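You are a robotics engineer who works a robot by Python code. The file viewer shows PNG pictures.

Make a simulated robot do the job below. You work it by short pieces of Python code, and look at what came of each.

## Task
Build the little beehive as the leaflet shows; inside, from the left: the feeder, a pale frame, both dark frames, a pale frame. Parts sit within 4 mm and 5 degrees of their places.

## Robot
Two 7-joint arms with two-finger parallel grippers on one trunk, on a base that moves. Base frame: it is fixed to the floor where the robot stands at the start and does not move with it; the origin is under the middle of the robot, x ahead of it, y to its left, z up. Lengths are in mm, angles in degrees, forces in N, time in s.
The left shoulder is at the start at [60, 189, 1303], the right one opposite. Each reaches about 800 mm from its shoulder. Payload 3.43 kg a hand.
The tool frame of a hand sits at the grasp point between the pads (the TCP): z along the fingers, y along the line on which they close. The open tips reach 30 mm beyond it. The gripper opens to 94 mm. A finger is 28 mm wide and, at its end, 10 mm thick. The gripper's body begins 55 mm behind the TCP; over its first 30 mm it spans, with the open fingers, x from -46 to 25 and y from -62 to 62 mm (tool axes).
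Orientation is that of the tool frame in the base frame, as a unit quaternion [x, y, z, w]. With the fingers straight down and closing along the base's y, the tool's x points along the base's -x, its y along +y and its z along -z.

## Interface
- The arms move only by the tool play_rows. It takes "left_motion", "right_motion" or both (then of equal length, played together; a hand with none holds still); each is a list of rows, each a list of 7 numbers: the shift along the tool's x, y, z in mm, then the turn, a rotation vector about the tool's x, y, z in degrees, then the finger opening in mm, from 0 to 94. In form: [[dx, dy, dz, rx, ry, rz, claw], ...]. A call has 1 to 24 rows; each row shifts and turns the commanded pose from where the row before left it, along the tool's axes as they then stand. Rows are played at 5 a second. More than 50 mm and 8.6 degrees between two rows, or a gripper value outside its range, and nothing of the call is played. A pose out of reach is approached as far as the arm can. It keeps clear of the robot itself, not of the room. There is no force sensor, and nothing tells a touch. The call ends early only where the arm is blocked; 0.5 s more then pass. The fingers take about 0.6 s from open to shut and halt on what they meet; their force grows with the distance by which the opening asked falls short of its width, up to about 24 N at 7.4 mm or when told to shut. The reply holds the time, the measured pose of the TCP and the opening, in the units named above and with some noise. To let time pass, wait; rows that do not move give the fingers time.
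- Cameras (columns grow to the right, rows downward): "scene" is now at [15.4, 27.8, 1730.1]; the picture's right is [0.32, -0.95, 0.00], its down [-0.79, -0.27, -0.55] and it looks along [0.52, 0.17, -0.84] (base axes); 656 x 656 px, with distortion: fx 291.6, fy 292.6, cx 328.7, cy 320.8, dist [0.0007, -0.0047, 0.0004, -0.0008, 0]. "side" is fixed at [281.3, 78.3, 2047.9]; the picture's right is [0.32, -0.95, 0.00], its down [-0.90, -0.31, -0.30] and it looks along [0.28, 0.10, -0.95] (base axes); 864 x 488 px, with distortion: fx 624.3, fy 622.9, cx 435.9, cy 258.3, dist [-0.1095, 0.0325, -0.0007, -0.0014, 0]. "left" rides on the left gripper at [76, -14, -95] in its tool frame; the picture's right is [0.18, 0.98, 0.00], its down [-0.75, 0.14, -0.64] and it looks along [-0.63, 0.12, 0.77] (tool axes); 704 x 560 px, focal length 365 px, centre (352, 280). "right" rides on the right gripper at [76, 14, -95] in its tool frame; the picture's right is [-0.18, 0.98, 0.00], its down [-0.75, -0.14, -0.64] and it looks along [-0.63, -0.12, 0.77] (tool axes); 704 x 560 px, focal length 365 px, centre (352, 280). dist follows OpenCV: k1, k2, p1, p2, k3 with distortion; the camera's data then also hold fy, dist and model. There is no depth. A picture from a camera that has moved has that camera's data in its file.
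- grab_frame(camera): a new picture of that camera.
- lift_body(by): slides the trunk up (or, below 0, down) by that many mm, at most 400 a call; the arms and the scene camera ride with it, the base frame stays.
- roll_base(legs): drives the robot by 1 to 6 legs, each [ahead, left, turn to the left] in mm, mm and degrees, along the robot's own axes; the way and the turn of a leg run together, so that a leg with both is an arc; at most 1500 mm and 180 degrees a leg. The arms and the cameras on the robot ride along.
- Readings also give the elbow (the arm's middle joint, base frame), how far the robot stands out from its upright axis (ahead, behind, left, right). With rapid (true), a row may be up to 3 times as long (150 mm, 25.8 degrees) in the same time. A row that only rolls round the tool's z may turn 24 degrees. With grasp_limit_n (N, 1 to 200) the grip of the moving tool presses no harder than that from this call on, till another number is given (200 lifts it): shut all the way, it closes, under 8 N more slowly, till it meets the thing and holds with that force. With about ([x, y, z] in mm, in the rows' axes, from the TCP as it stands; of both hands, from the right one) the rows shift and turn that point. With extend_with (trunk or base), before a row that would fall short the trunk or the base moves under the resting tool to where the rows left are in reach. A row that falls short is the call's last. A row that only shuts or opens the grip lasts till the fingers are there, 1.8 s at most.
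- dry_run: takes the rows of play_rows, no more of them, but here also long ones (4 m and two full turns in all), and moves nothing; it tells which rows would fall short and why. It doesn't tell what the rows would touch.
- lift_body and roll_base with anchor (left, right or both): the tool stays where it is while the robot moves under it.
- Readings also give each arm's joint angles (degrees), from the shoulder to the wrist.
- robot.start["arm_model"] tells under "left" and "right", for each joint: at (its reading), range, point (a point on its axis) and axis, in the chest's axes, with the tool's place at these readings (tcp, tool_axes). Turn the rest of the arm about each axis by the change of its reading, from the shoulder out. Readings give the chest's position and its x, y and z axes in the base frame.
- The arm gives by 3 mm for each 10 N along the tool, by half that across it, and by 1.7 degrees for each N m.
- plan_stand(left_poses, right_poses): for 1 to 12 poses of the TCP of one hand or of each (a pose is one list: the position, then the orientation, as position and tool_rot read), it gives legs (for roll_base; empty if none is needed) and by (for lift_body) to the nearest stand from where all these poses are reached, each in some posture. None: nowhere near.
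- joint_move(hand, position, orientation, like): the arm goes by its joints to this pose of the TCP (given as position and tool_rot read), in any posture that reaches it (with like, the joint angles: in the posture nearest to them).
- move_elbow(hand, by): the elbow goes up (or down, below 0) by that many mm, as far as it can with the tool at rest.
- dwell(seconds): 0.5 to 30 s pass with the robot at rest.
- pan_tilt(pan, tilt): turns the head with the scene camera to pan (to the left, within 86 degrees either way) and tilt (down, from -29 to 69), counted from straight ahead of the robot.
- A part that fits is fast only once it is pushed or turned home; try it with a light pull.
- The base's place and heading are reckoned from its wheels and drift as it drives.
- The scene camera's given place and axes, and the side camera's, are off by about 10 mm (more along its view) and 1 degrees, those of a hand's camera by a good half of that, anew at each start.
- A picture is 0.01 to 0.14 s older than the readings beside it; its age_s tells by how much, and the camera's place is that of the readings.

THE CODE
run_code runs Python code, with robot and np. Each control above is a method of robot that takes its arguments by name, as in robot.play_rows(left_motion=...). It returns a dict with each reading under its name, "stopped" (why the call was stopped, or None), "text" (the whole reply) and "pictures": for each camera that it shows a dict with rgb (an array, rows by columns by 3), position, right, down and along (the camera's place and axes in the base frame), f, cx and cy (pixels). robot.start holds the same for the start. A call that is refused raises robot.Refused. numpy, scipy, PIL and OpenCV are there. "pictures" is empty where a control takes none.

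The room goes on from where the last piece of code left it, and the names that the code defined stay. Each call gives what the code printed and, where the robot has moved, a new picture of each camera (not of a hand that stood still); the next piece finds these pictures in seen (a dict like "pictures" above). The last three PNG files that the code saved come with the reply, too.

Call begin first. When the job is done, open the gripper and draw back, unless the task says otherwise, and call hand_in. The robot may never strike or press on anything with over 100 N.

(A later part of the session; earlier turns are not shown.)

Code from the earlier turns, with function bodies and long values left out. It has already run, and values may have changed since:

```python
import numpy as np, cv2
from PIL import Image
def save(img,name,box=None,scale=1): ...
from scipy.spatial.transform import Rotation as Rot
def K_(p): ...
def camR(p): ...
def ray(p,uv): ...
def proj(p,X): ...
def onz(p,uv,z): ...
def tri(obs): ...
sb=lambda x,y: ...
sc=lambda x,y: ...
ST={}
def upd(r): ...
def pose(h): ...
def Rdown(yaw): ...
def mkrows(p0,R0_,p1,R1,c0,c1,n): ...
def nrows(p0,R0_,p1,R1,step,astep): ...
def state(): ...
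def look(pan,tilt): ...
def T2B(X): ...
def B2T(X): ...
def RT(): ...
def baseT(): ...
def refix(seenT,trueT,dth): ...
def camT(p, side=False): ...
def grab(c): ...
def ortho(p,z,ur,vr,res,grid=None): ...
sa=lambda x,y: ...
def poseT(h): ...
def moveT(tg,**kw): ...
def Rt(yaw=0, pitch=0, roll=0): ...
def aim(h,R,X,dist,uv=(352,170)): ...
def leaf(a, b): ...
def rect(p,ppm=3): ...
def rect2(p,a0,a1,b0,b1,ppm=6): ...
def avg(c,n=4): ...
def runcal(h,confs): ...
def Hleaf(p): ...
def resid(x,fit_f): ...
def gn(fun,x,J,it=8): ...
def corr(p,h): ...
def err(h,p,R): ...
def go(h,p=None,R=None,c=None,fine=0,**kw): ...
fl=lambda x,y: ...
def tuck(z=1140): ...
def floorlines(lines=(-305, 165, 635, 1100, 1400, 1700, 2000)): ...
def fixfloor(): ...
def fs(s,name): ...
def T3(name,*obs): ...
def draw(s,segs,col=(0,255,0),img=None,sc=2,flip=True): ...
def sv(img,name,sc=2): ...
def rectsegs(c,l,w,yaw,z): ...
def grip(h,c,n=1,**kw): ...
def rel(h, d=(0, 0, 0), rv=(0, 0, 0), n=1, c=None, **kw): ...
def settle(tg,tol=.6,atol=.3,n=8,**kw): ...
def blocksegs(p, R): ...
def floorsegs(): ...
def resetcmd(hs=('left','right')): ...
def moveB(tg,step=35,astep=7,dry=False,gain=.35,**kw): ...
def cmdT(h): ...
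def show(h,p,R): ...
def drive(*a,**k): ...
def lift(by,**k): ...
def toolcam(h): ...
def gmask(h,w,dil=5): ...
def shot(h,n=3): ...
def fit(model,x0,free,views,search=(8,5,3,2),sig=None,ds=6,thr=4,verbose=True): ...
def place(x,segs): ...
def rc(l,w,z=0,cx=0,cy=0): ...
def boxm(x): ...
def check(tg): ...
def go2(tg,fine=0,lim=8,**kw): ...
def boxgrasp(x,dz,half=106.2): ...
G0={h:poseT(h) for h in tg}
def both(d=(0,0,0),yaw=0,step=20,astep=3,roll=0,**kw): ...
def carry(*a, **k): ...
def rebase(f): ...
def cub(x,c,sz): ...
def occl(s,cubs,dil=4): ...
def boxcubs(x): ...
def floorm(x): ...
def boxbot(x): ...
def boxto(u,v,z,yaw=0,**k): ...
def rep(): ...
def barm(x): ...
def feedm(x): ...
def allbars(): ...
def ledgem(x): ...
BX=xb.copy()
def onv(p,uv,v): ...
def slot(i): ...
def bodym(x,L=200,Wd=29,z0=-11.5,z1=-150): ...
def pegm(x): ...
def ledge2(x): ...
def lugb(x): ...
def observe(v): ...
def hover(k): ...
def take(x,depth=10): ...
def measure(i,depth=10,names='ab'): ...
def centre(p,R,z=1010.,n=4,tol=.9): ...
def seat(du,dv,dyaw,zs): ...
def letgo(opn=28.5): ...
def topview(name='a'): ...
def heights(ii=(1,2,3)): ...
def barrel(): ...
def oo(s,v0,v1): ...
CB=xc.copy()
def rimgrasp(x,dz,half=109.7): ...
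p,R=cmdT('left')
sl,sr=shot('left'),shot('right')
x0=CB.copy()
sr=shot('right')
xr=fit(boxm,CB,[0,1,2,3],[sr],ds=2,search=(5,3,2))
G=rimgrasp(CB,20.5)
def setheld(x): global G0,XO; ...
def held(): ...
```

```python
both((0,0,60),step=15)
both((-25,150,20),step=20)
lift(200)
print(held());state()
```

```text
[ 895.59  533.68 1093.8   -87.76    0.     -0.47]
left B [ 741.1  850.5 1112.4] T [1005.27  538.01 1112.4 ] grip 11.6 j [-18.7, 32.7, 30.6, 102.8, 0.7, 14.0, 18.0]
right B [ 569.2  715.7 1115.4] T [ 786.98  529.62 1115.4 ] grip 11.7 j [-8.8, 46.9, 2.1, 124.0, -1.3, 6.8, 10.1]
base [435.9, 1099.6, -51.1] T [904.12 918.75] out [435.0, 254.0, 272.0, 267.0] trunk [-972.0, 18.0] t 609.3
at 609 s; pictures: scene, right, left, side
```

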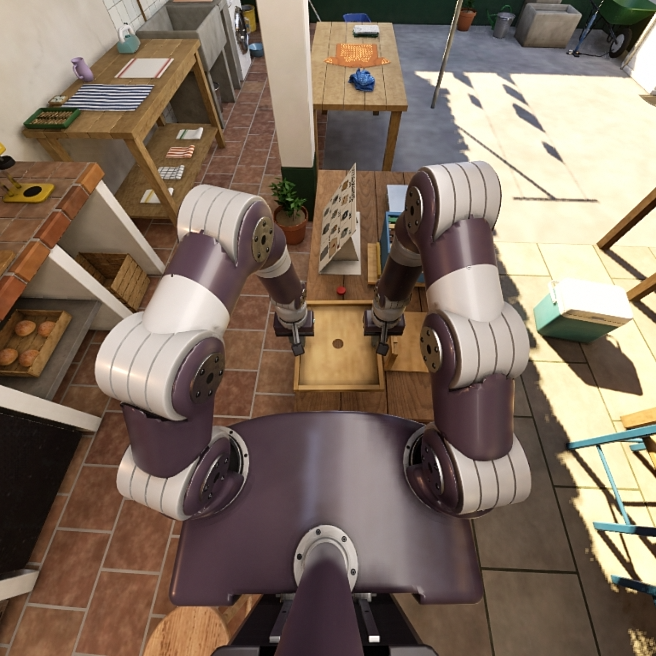

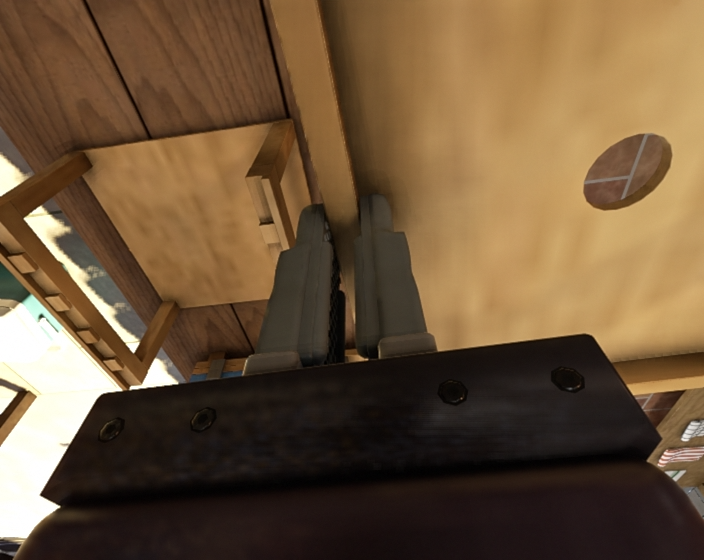

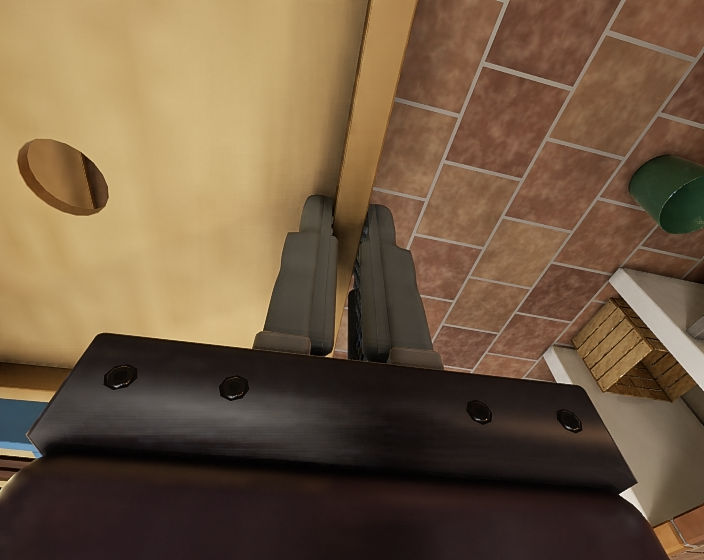

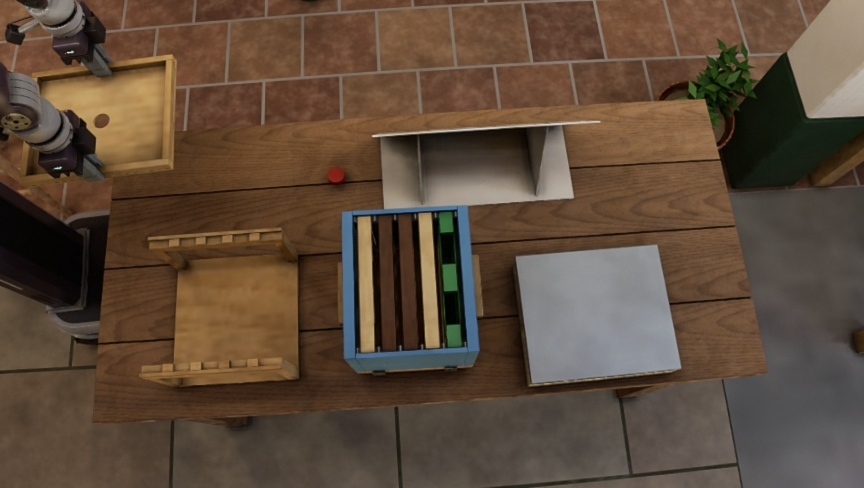

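```python
carry(900,1020)
carry(450,1030,0)
fixfloor()
carry(20,1030,0)
fixfloor()
print(held());state()
```

```text
base T [ 902.35 1020.16  -87.  ]
base T [ 454.26 1030.11   -0.4 ]
angle -0.8678383155342715 n 51 du [ -8.  89. -14.  -0.  -1.  -0. -15. -15.   1.  -0. -14. -16. -13.  -1.   1. -14.   1.  -5. -13.   7.   0.   1. -16.]
fixed [ 453.44 1030.11    0.47]
base T [  24.66 1035.54   -0.23]
angle 0.19155967685230735 n 36 du [-15. -12. -15.  -3.  -3. -21.  -2.  -0. -15.  -4.]
fixed [  16.82 1035.54   -0.43]
[ 401.29  998.82 1095.95   -0.33    0.     -0.34]
left B [ -75.8  966.4 1114.8] T [ 401.89 1108.97 1114.8 ] grip 11.6 j [-18.7, 32.6, 30.6, 102.9, 0.8, 14.1, 17.8]
right B [  49.5  786.5 1117.3] T [ 400.48  889.74 1117.3 ] grip 11.7 j [-8.9, 46.9, 2.1, 124.0, -1.9, 7.0, 10.9]
base [-348.0, 684.3, 34.8] T [  16.82 1035.54] out [433.0, 242.0, 272.0, 264.0] trunk [-971.0, 19.0] t 620.5
at 621 s; pictures: scene, right, left, side
```

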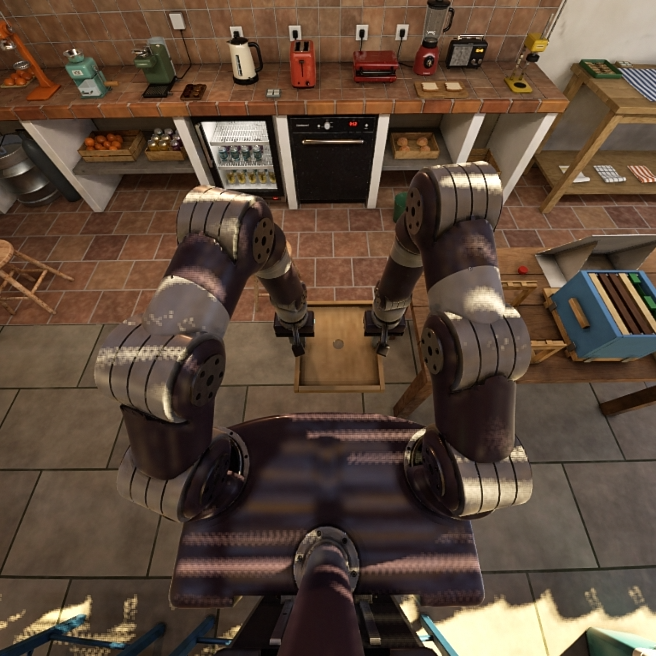

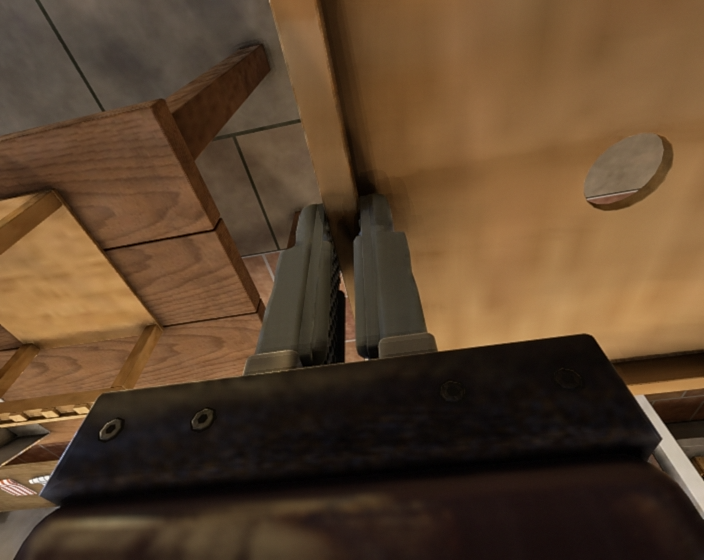

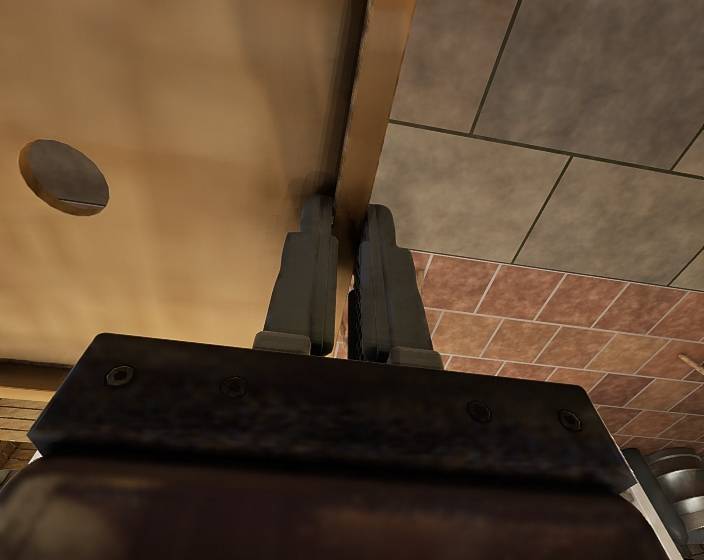

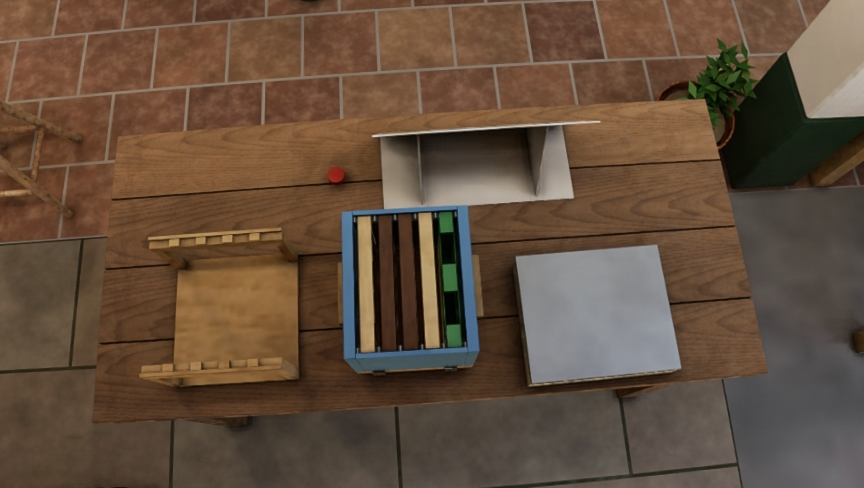

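```python
S0=shot('side',8);print(S0['position'],S0.keys())
carry(60,260,0)
print(held());state()
```

```text
[ 290.04  -36.34 2047.9 ] dict_keys(['position', 'right', 'down', 'along', 'f', 'cx', 'cy', 'fy', 'dist', 'model', 'age_s', 'rgb', 'h'])
base T [ 61.22 256.35   0.17]
[ 445.58  227.19 1094.65    0.56    0.     -0.44]
left B [ 404.   360.7 1113.3] T [ 444.47  337.44 1113.3 ] grip 11.6 j [-18.7, 32.6, 30.5, 102.8, 0.8, 14.2, 17.8]
right B [ 532.2  182.6 1116.2] T [ 446.47  118.01 1116.2 ] grip 11.7 j [-8.8, 46.9, 2.1, 124.0, -1.8, 7.1, 10.8]
base [137.7, 73.4, 35.4] T [ 61.22 256.35] out [435.0, 244.0, 273.0, 262.0] trunk [-971.0, 19.0] t 625.0
at 625 s; pictures: scene, right, left, side
```

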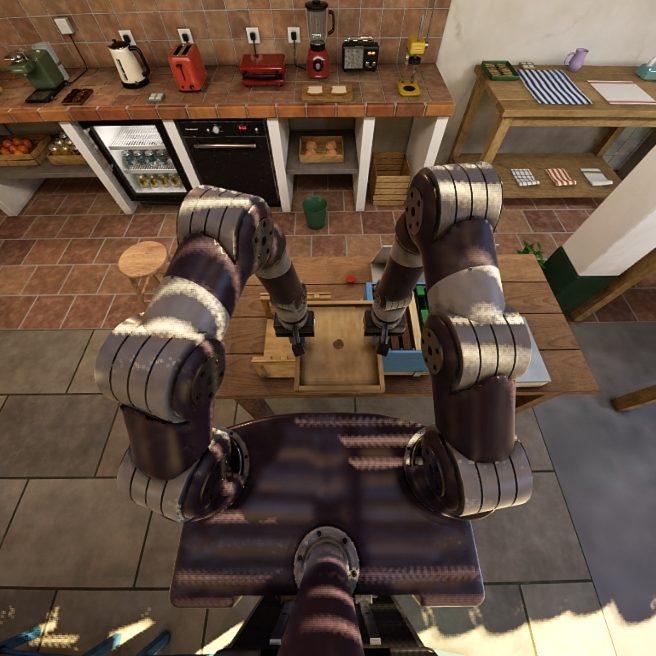

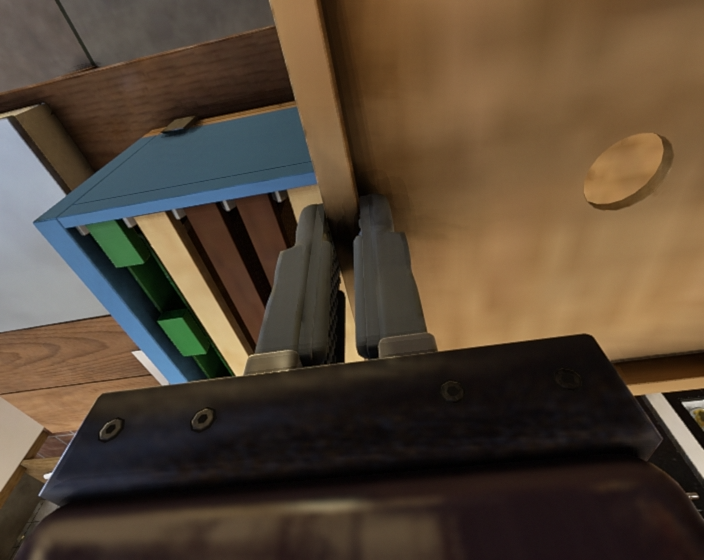

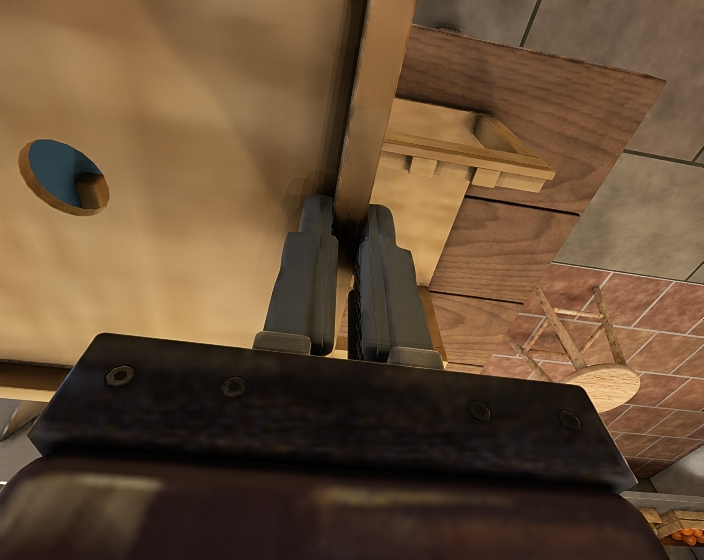

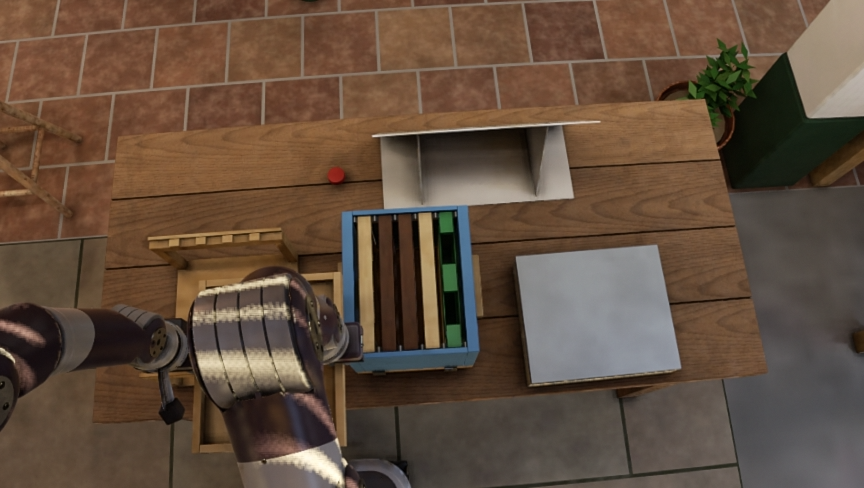

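```python
sr=shot('right');A=onz(sr,(33,223),993.5);B=onz(sr,(313,168),993.5);B=onz(sr,(310,163),993.5);print(A,B,'true corner',BX[:2]+[-136.3,-116])
x0=BX.copy();x0[:2]+=A[:2]-(BX[:2]+[-136.3,-116])
def boardmask(s): 
    h=held();return occl(s,[cub(h,(0,0,-10),(272,232,22))],5)
xb=fit(boxm,x0,[0,1,3],[boardmask(sr)],ds=2,search=(8,5,3,2));sv(draw(sr,boxm(xb)),'a.png')
```

```text
[ 458.36 -109.36  993.5 ] [452.47  91.73 993.5 ] true corner [ 445.9 -115.2]
fit [594.44   5.46 993.5   -0.18   0.     0.   272.59 232.05 256.26 193.28] n 367 inl 365 med 0.22
at 625 s; pictures: a.png
```

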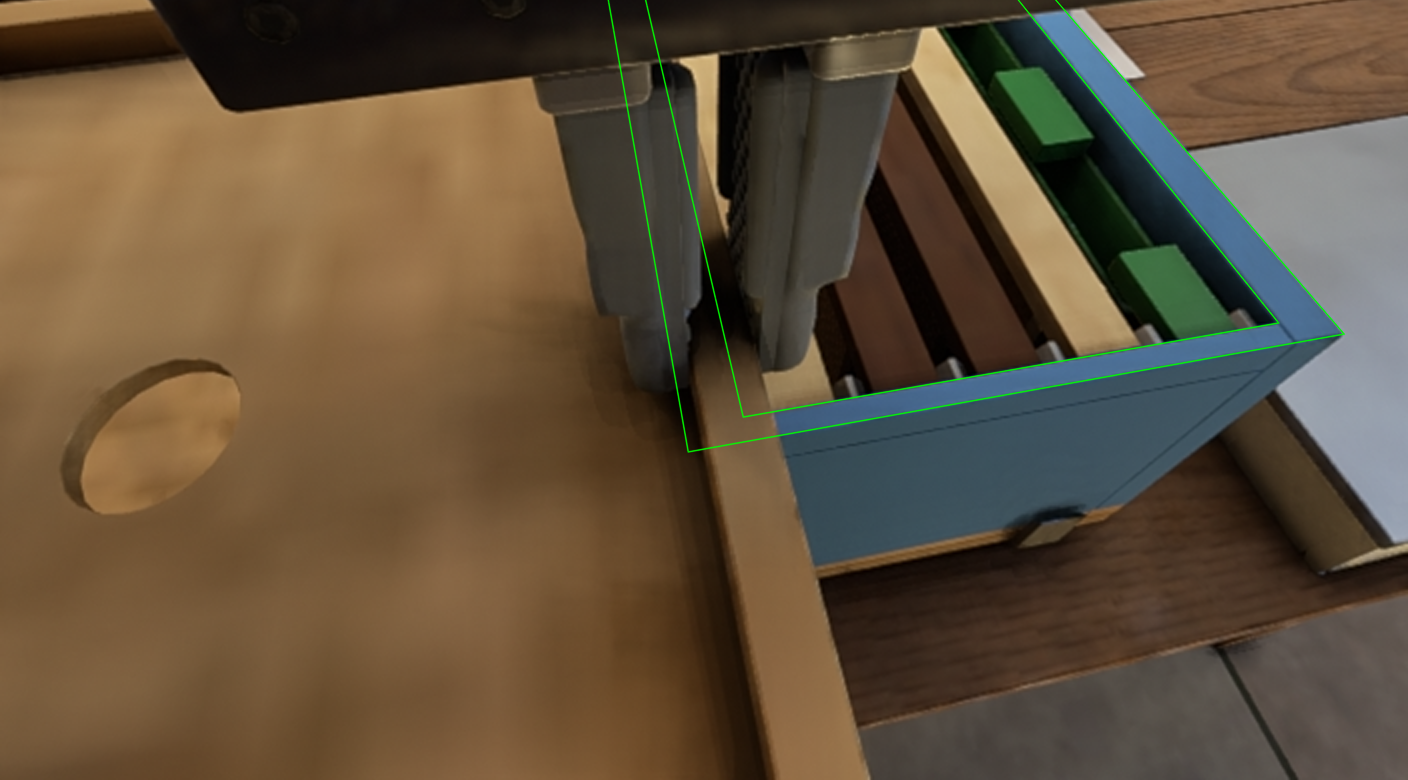

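```python
refix(xb,BX,xb[3]-BX[3])
carry(135,0,0)
def boardto(u,v,z,yaw=0,**k):
    h=held();both(np.array([u,v,z])-h[:3],yaw-h[3],**k);h=held();print('board',h);return h
boardto(515,110,1060,0)
sr=shot('right',5);xr=fit(boxm,BX,[0,1,3],[boardmask(sr)],ds=2,search=(12,6,3,2));xr2=fit(boxm,xr,[0,1,2,3],[boardmask(sr)],ds=2,search=(3,2));sv(draw(sr,boxm(xr)),'a.png')
boardto(515,-110,1060,0)
sl=shot('left',5);xl=fit(boxm,BX,[0,1,3],[boardmask(sl)],ds=2,search=(12,6,3,2));xl2=fit(boxm,xl,[0,1,2,3],[boardmask(sl)],ds=2,search=(3,2));sv(draw(sl,boxm(xl)),'b.png')
state()
```

```text
base T [133.28   3.11   0.77]
board [ 515.19  111.05 1059.      0.55    0.     -0.31]
fit [584.64   8.   993.5    0.5    0.     0.   272.59 232.05 256.26 193.28] n 201 inl 176 med 0.27
fit [584.28  10.85 997.99   0.62   0.     0.   272.59 232.05 256.26 193.28] n 195 inl 187 med 0.22
board [ 516.93 -115.09 1060.7     0.13    0.     -0.84]
fit [585.59  -2.67 993.5    0.06   0.     0.   272.59 232.05 256.26 193.28] n 142 inl 137 med 0.04
fit [586.04   2.14 985.43   0.03   0.     0.   272.59 232.05 256.26 193.28] n 149 inl 144 med 0.02
left B [ 667.9  133.3 1078.6] T [ 516.65   -5.31 1078.6 ] grip 11.6 j [-31.9, 42.3, 29.3, 91.3, 0.2, 17.5, 31.0]
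right B [ 793.9  -45.2 1083. ] T [ 516.99 -223.8  1083.  ] grip 11.7 j [7.1, 50.4, 6.5, 120.6, -9.3, 2.2, 3.1]
base [349.5, -80.4, 35.9] T [133.28   3.11] out [438.0, 264.0, 277.0, 280.0] trunk [-971.0, 19.0] t 631.6
at 632 s; pictures: scene, right, left, side, a.png, b.png
```

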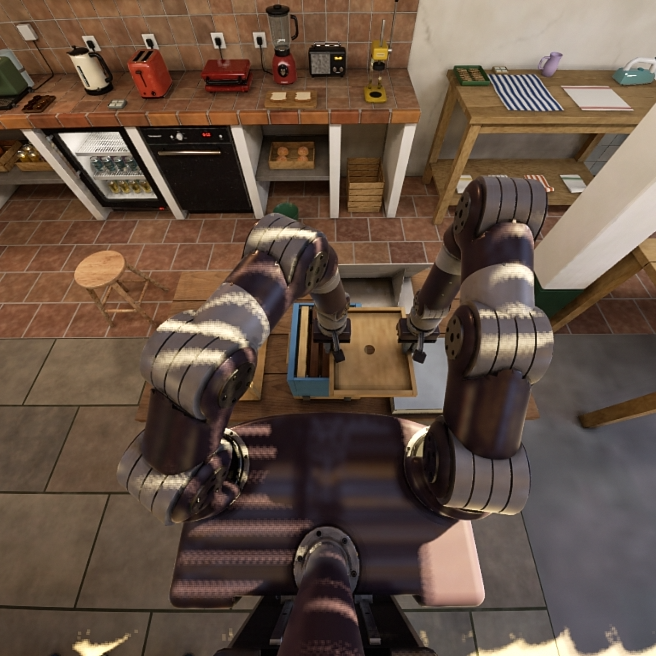

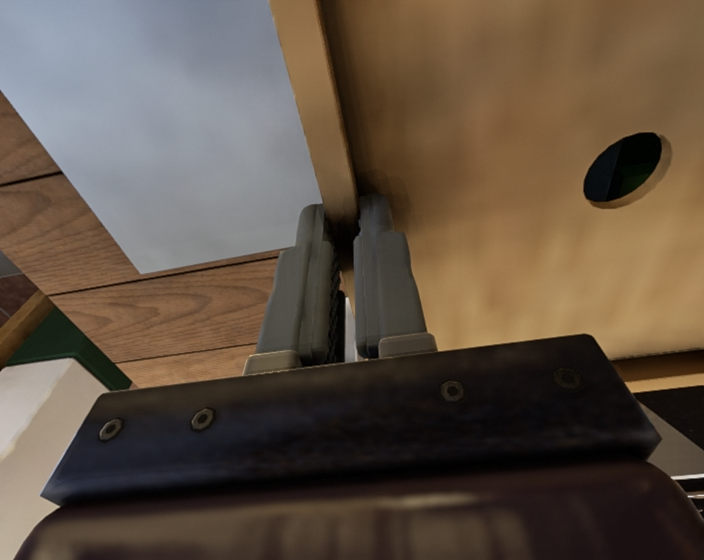

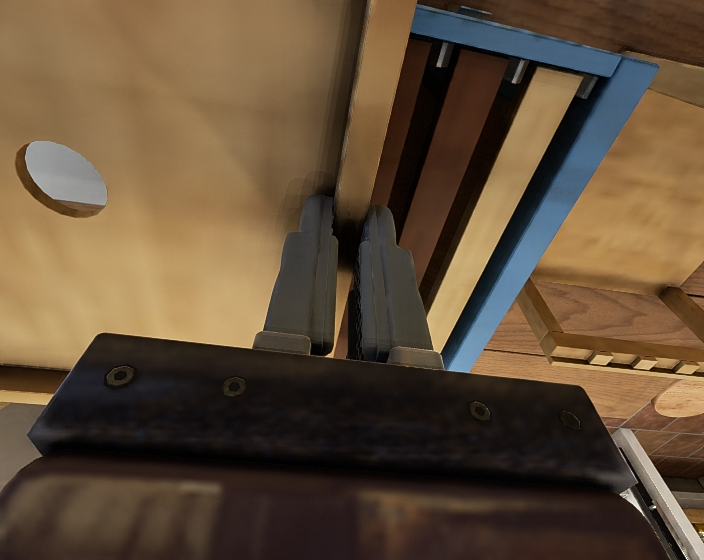

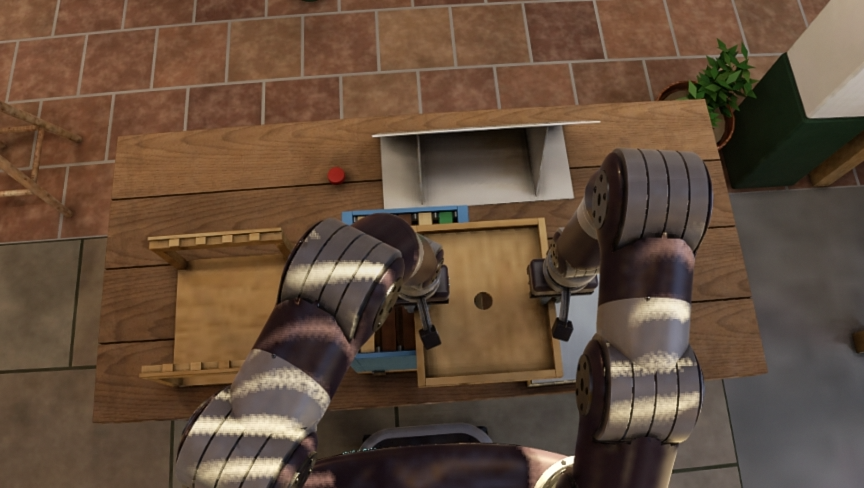

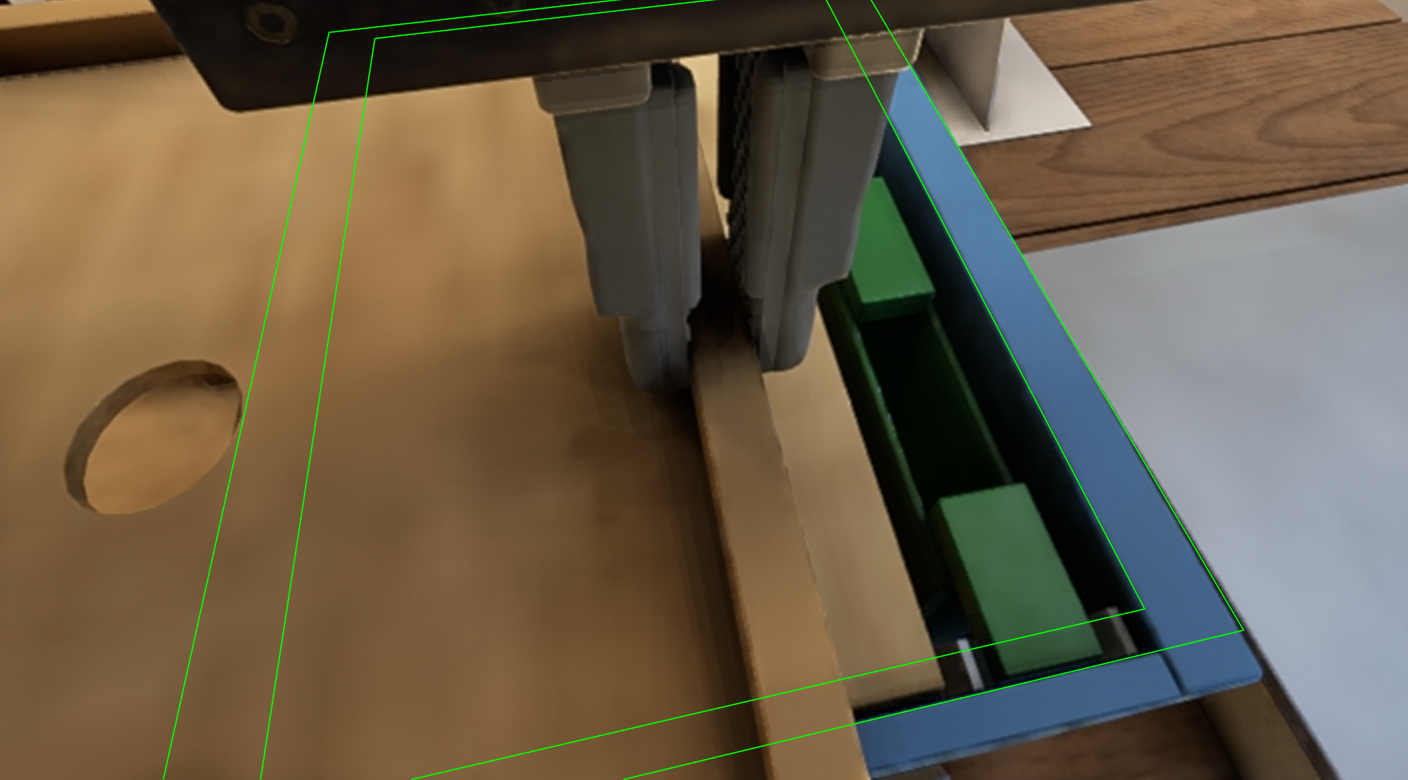

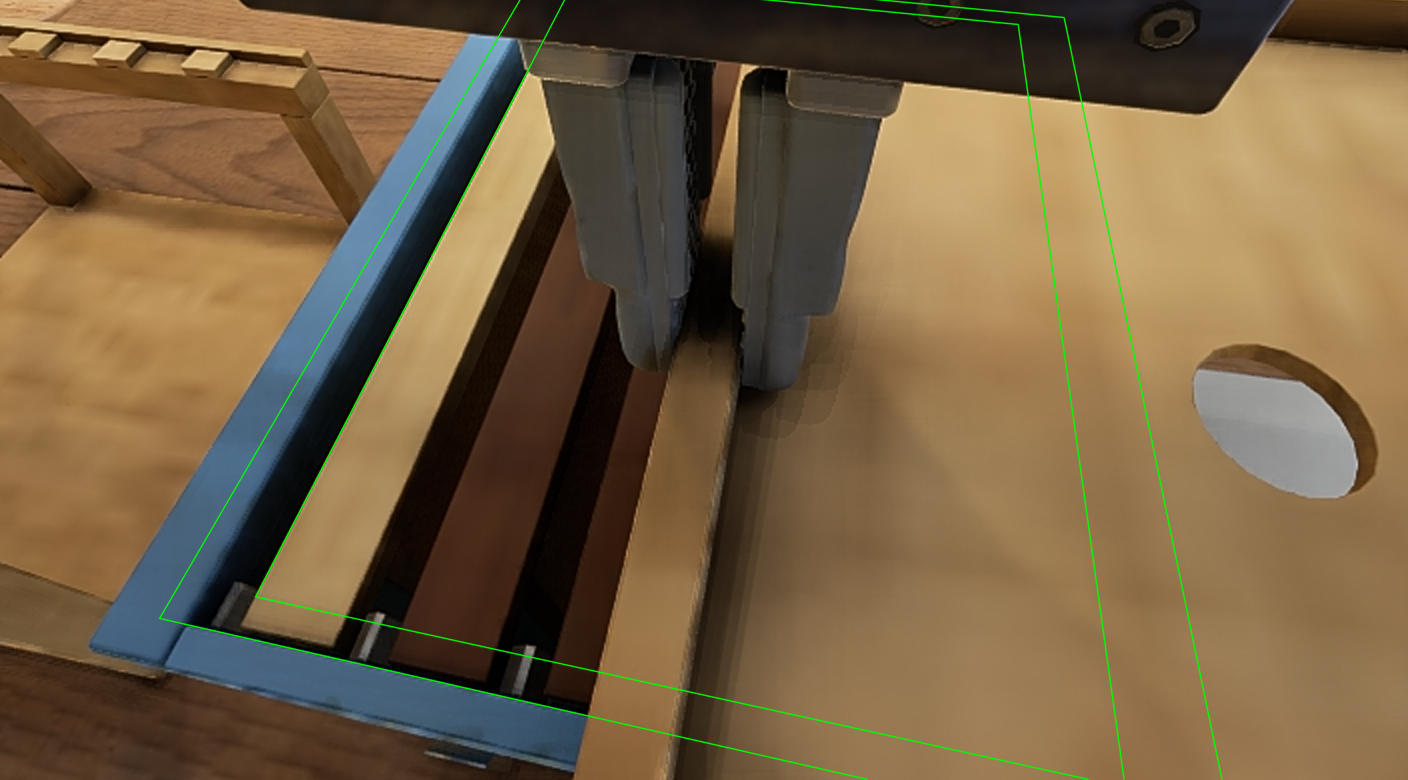

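```python
A=onz(sr,fl(1263,678),993.5);B=onz(sl,fl(90,648),993.5);print(A,B,np.linalg.norm(A-B))
def bm2(x): return boxm(x)+[s_ for i in range(5) for s_ in place(x,rc(249,23.6,-5,0,(i-2)*37.3)[1::2]) if i>0]
x0=BX.copy();x0[:2]=(A[:2]+B[:2])/2+[136.3,0];x0[3]=0.5
hr=np.r_[515.19,111.05,1059,.55,0,0];hl=held()
mr=occl(sr,[cub(hr,(0,0,-10),(272,232,22))],5);ml=occl(sl,[cub(hl,(0,0,-10),(272,232,22))],5)
xr=fit(boxm,x0,[0,1,3],[mr],ds=2,search=(6,4,3,2));xl=fit(boxm,x0,[0,1,3],[ml],ds=2,search=(6,4,3,2))
xb=fit(boxm,x0,[0,1,2,3],[ml,mr],ds=2,search=(6,4,3,2))
sv(draw(sr,boxm(xb)),'a.png');sv(draw(sl,boxm(xb)),'b.png')
```

```text
[ 440.25 -107.46  993.5 ] [440.9  124.75 993.5 ] 232.2170426566373
fit [576.61   7.89 993.5    0.45   0.     0.   272.59 232.05 256.26 193.28] n 232 inl 211 med 0.27
fit [577.33   9.7  993.5   -0.03   0.     0.   272.59 232.05 256.26 193.28] n 295 inl 263 med 0.25
fit [577.16   8.56 995.03  -0.08   0.     0.   272.59 232.05 256.26 193.28] n 512 inl 458 med 0.25
at 632 s; pictures: a.png, b.png
```

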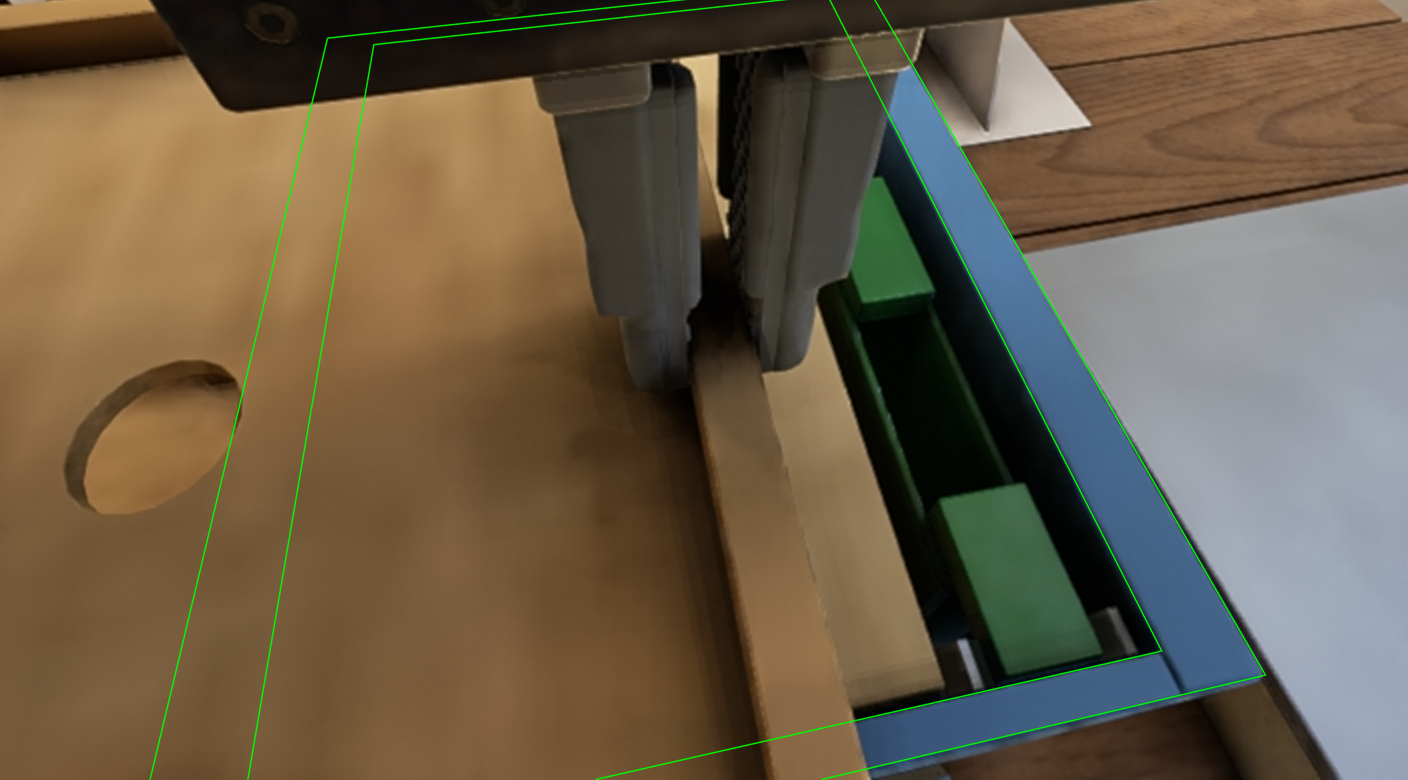

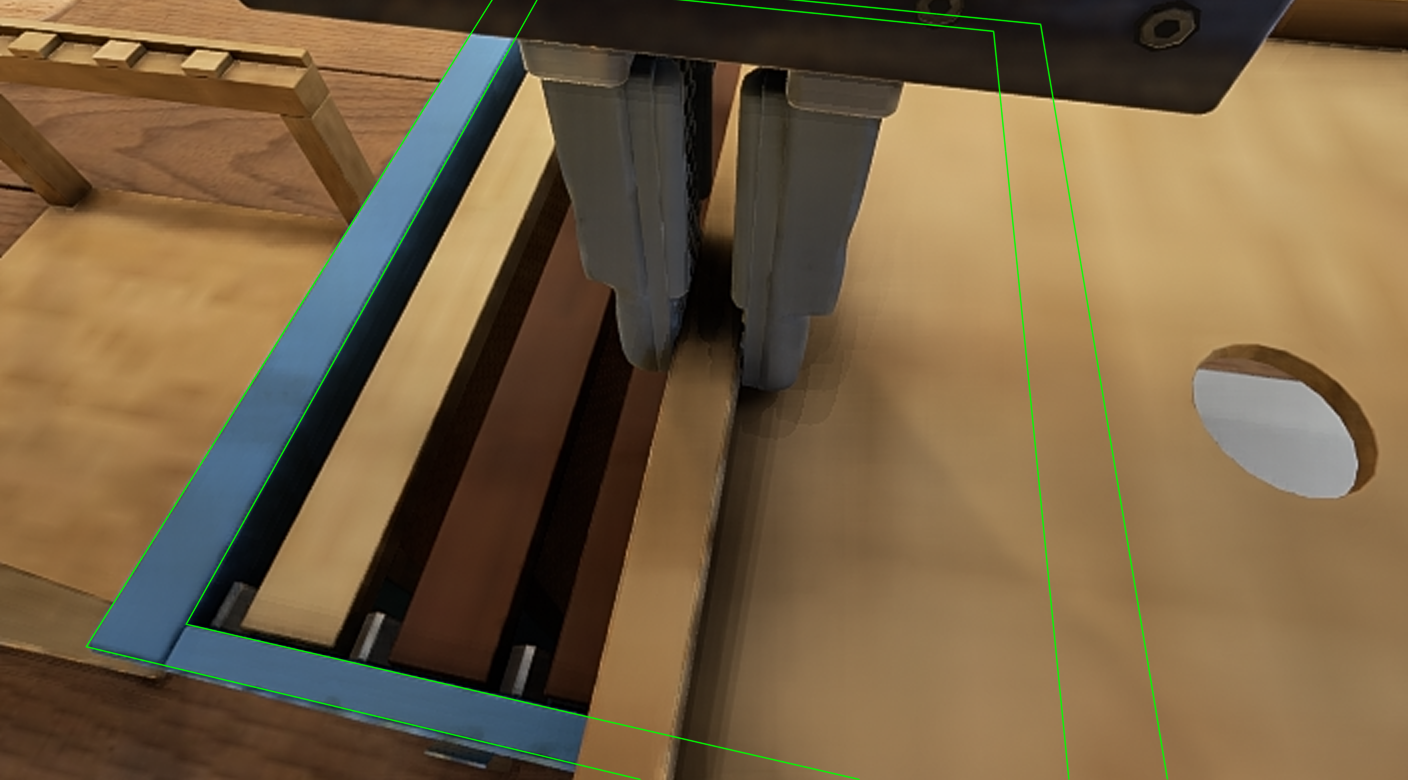

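```python
xb[:4]=[577.0,8.7,993.5,0.05];refix(xb,BX,xb[3]-BX[3])
A=[onz(S0,q_,993.5) for q_ in [(342,211),(468,206),(479,351),(343,359)]];print(np.array(A))
xs=BX.copy();xs[:2]=np.mean(A,0)[:2];d=A[0]+A[1]-A[2]-A[3];xs[3]=np.degrees(np.arctan2(d[1],d[0]))
xs=fit(boxm,xs,[0,1,2,3],[S0],ds=3,search=(3,2,1.5))
xs6=fit(boxm,xs,[0,1,2,3,4,5],[S0],ds=3,search=(2,1.5))
def sideshot(n=8):
    s=dict(S0);s.pop('sm',None);s['rgb']=shot('side',n)['rgb'];return s
def inside(rel):  # pose relative to the box -> side camera's frame
    R=Rot.from_euler('z',xs[3],degrees=True);x=np.array(rel,float);x[:3]=xs[:3]+R.apply(x[:3]);x[3]+=xs[3];return x
def relside(x):
    R=Rot.from_euler('z',-xs[3],degrees=True);return np.r_[R.apply(x[:3]-xs[:3]),x[3]-xs[3]]
h=boardto(582.2,0.8,1060,-0.08)
h=boardto(582.2,0.8,1026,-0.08,step=8)
s=sideshot();x=inside(np.r_[0,0,h[2]-993.5,0,0,0,CB[6:]])
x=fit(boxm,x,[0,1,3],[s],ds=3,search=(3,2,1.5));print('side rel',relside(x))
im=draw(s,boxm(x),sc=4);Image.fromarray(im[180*4:400*4,300*4:530*4]).save('a.png');state()
```

```text
[[ 723.76  105.6   993.5 ]
 [ 718.01 -123.8   993.5 ]
 [ 452.16 -120.62  993.5 ]
 [ 453.81  110.21  993.5 ]]
fit [591.98  -6.18 979.75  -0.46   0.     0.   272.59 232.05 256.26 193.28] n 632 inl 623 med 0.23
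fit [591.85  -6.27 980.55  -0.42   0.34   0.38 272.59 232.05 256.26 193.28] n 632 inl 624 med 0.22
board [ 582.      3.55 1058.85   -0.75    0.     -0.19]
board [ 581.44   -0.45 1026.35    0.12    0.     -0.6 ]
fit [ 591.8    -7.01 1012.6    -0.31    0.      0.    271.54  231.23  247.99  207.59] n 533 inl 446 med 0.32
side rel [-0.18 -0.83 32.85  0.15]
left B [ 645.8  267.4 1044.7] T [ 581.18  109.18 1044.7 ] grip 11.6 j [-11.7, 48.8, 29.5, 85.4, 0.4, 16.3, 10.7]
right B [ 772.    89.4 1048.2] T [ 581.48 -109.01 1048.2 ] grip 11.7 j [-12.1, 61.7, 3.0, 103.2, -1.7, 12.3, 14.5]
base [349.5, -80.4, 35.9] T [138.47  -3.78] out [492.0, 264.0, 266.0, 267.0] trunk [-971.0, 19.0] t 635.1
at 635 s; pictures: scene, right, left, side, a.png
```

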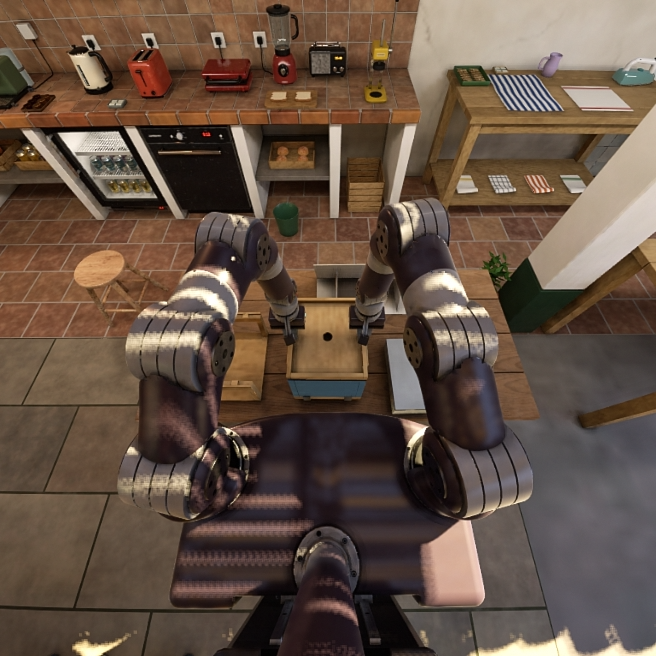

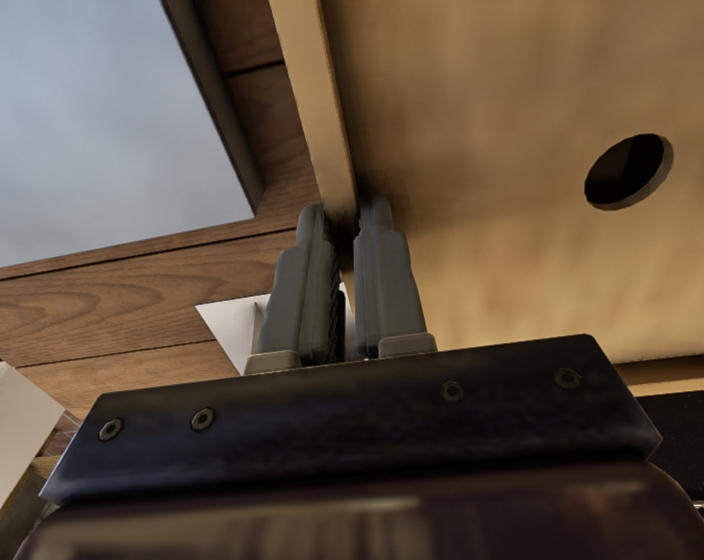

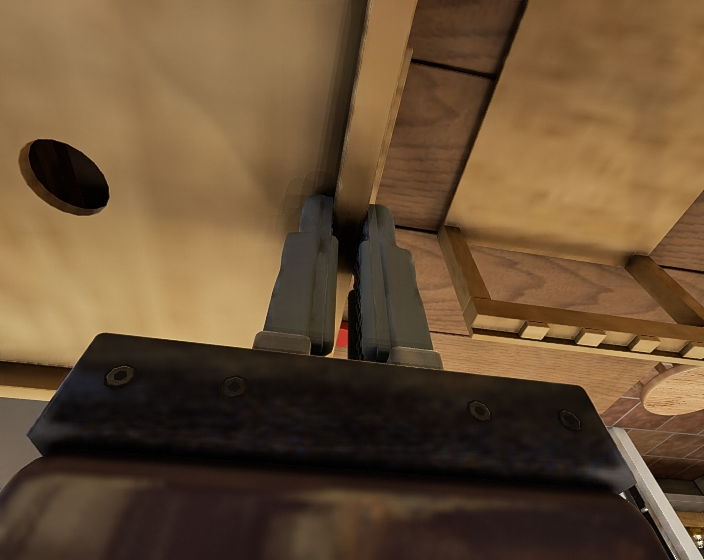

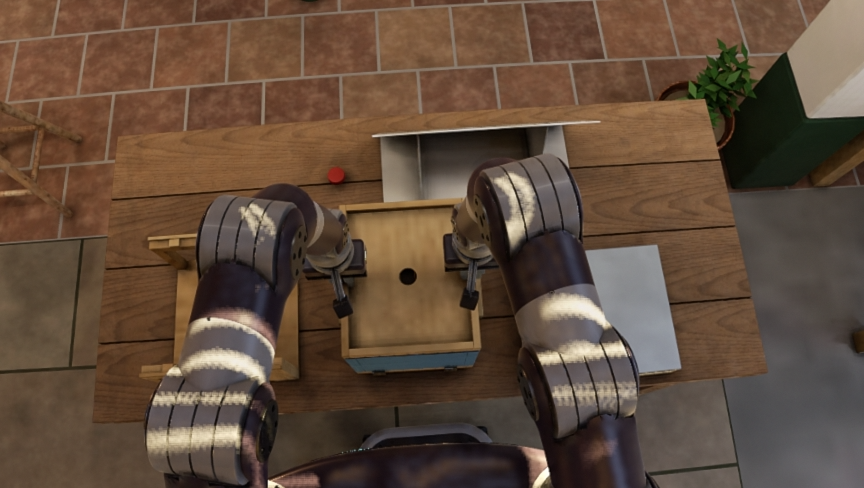

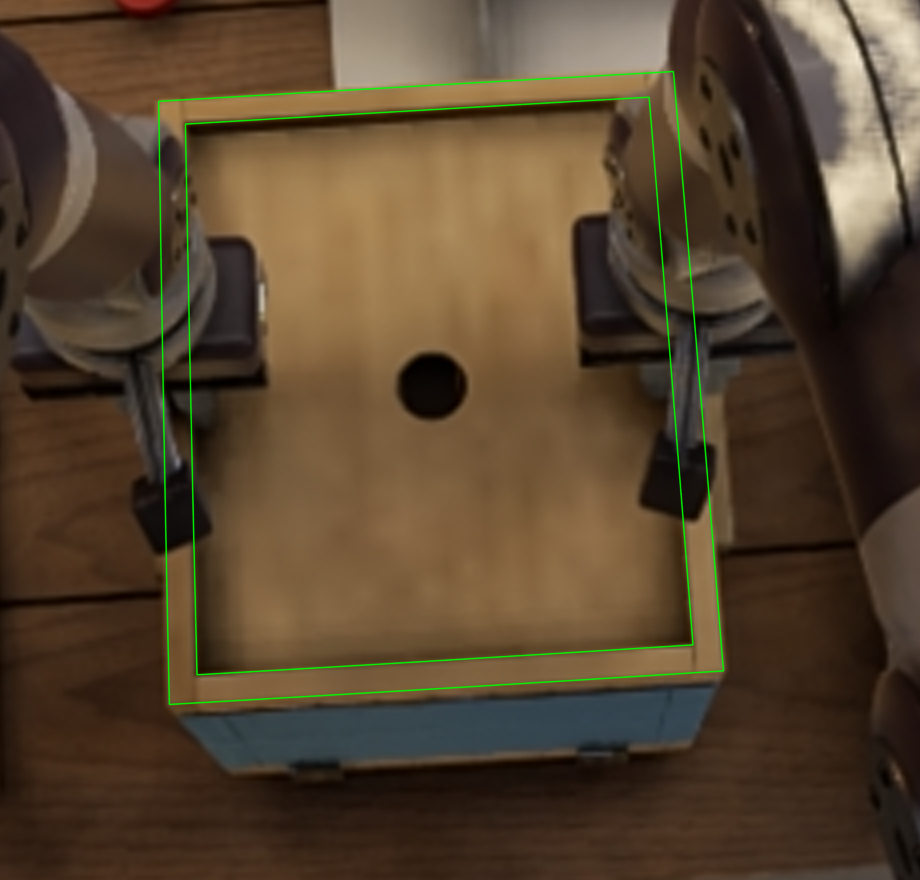

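```python
def boardside(z=None,name=None):
    s=sideshot();x=inside(np.r_[0,0,(held()[2]-993.5) if z is None else z,0,0,0,CB[6:]])
    x=fit(boxm,x,[0,1,3],[s],ds=3,search=(3,2,1.5),verbose=False);print('side rel',relside(x))
    if name:
        im=draw(s,boxm(x),sc=4);Image.fromarray(im[180*4:400*4,300*4:530*4]).save(name)
    return relside(x)
C={h:cmdT(h) for h in('left','right')}
go2({'left':(C['left'][0]+[0.2,0.8,-5],C['left'][1],None),'right':(C['right'][0]+[0.2,0.8,-7],C['right'][1],None)},step=4,gain=0)
print(held());boardside()
for i in range(3):
    both((0,0,-2.5),step=3);print(held(),[round(poseT(h)[0][2]-cmdT(h)[0][2],1) for h in C])
boardside(name='a.png')
```

```text
[ 582.72    0.84 1021.05    0.11    0.      0.13]
side rel [ 0.43  0.04 27.55  0.15]
[ 581.64    1.12 1018.85    0.06    0.      0.13] [np.float64(0.6), np.float64(-0.9)]
[ 582.41    0.83 1017.3     0.48    0.      0.16] [np.float64(1.6), np.float64(0.0)]
[ 582.48    0.84 1017.25    0.51    0.      0.13] [np.float64(4.0), np.float64(2.5)]
side rel [ 0.52  0.11 23.75  0.18]
at 637 s; pictures: scene, right, left, side, a.png
```

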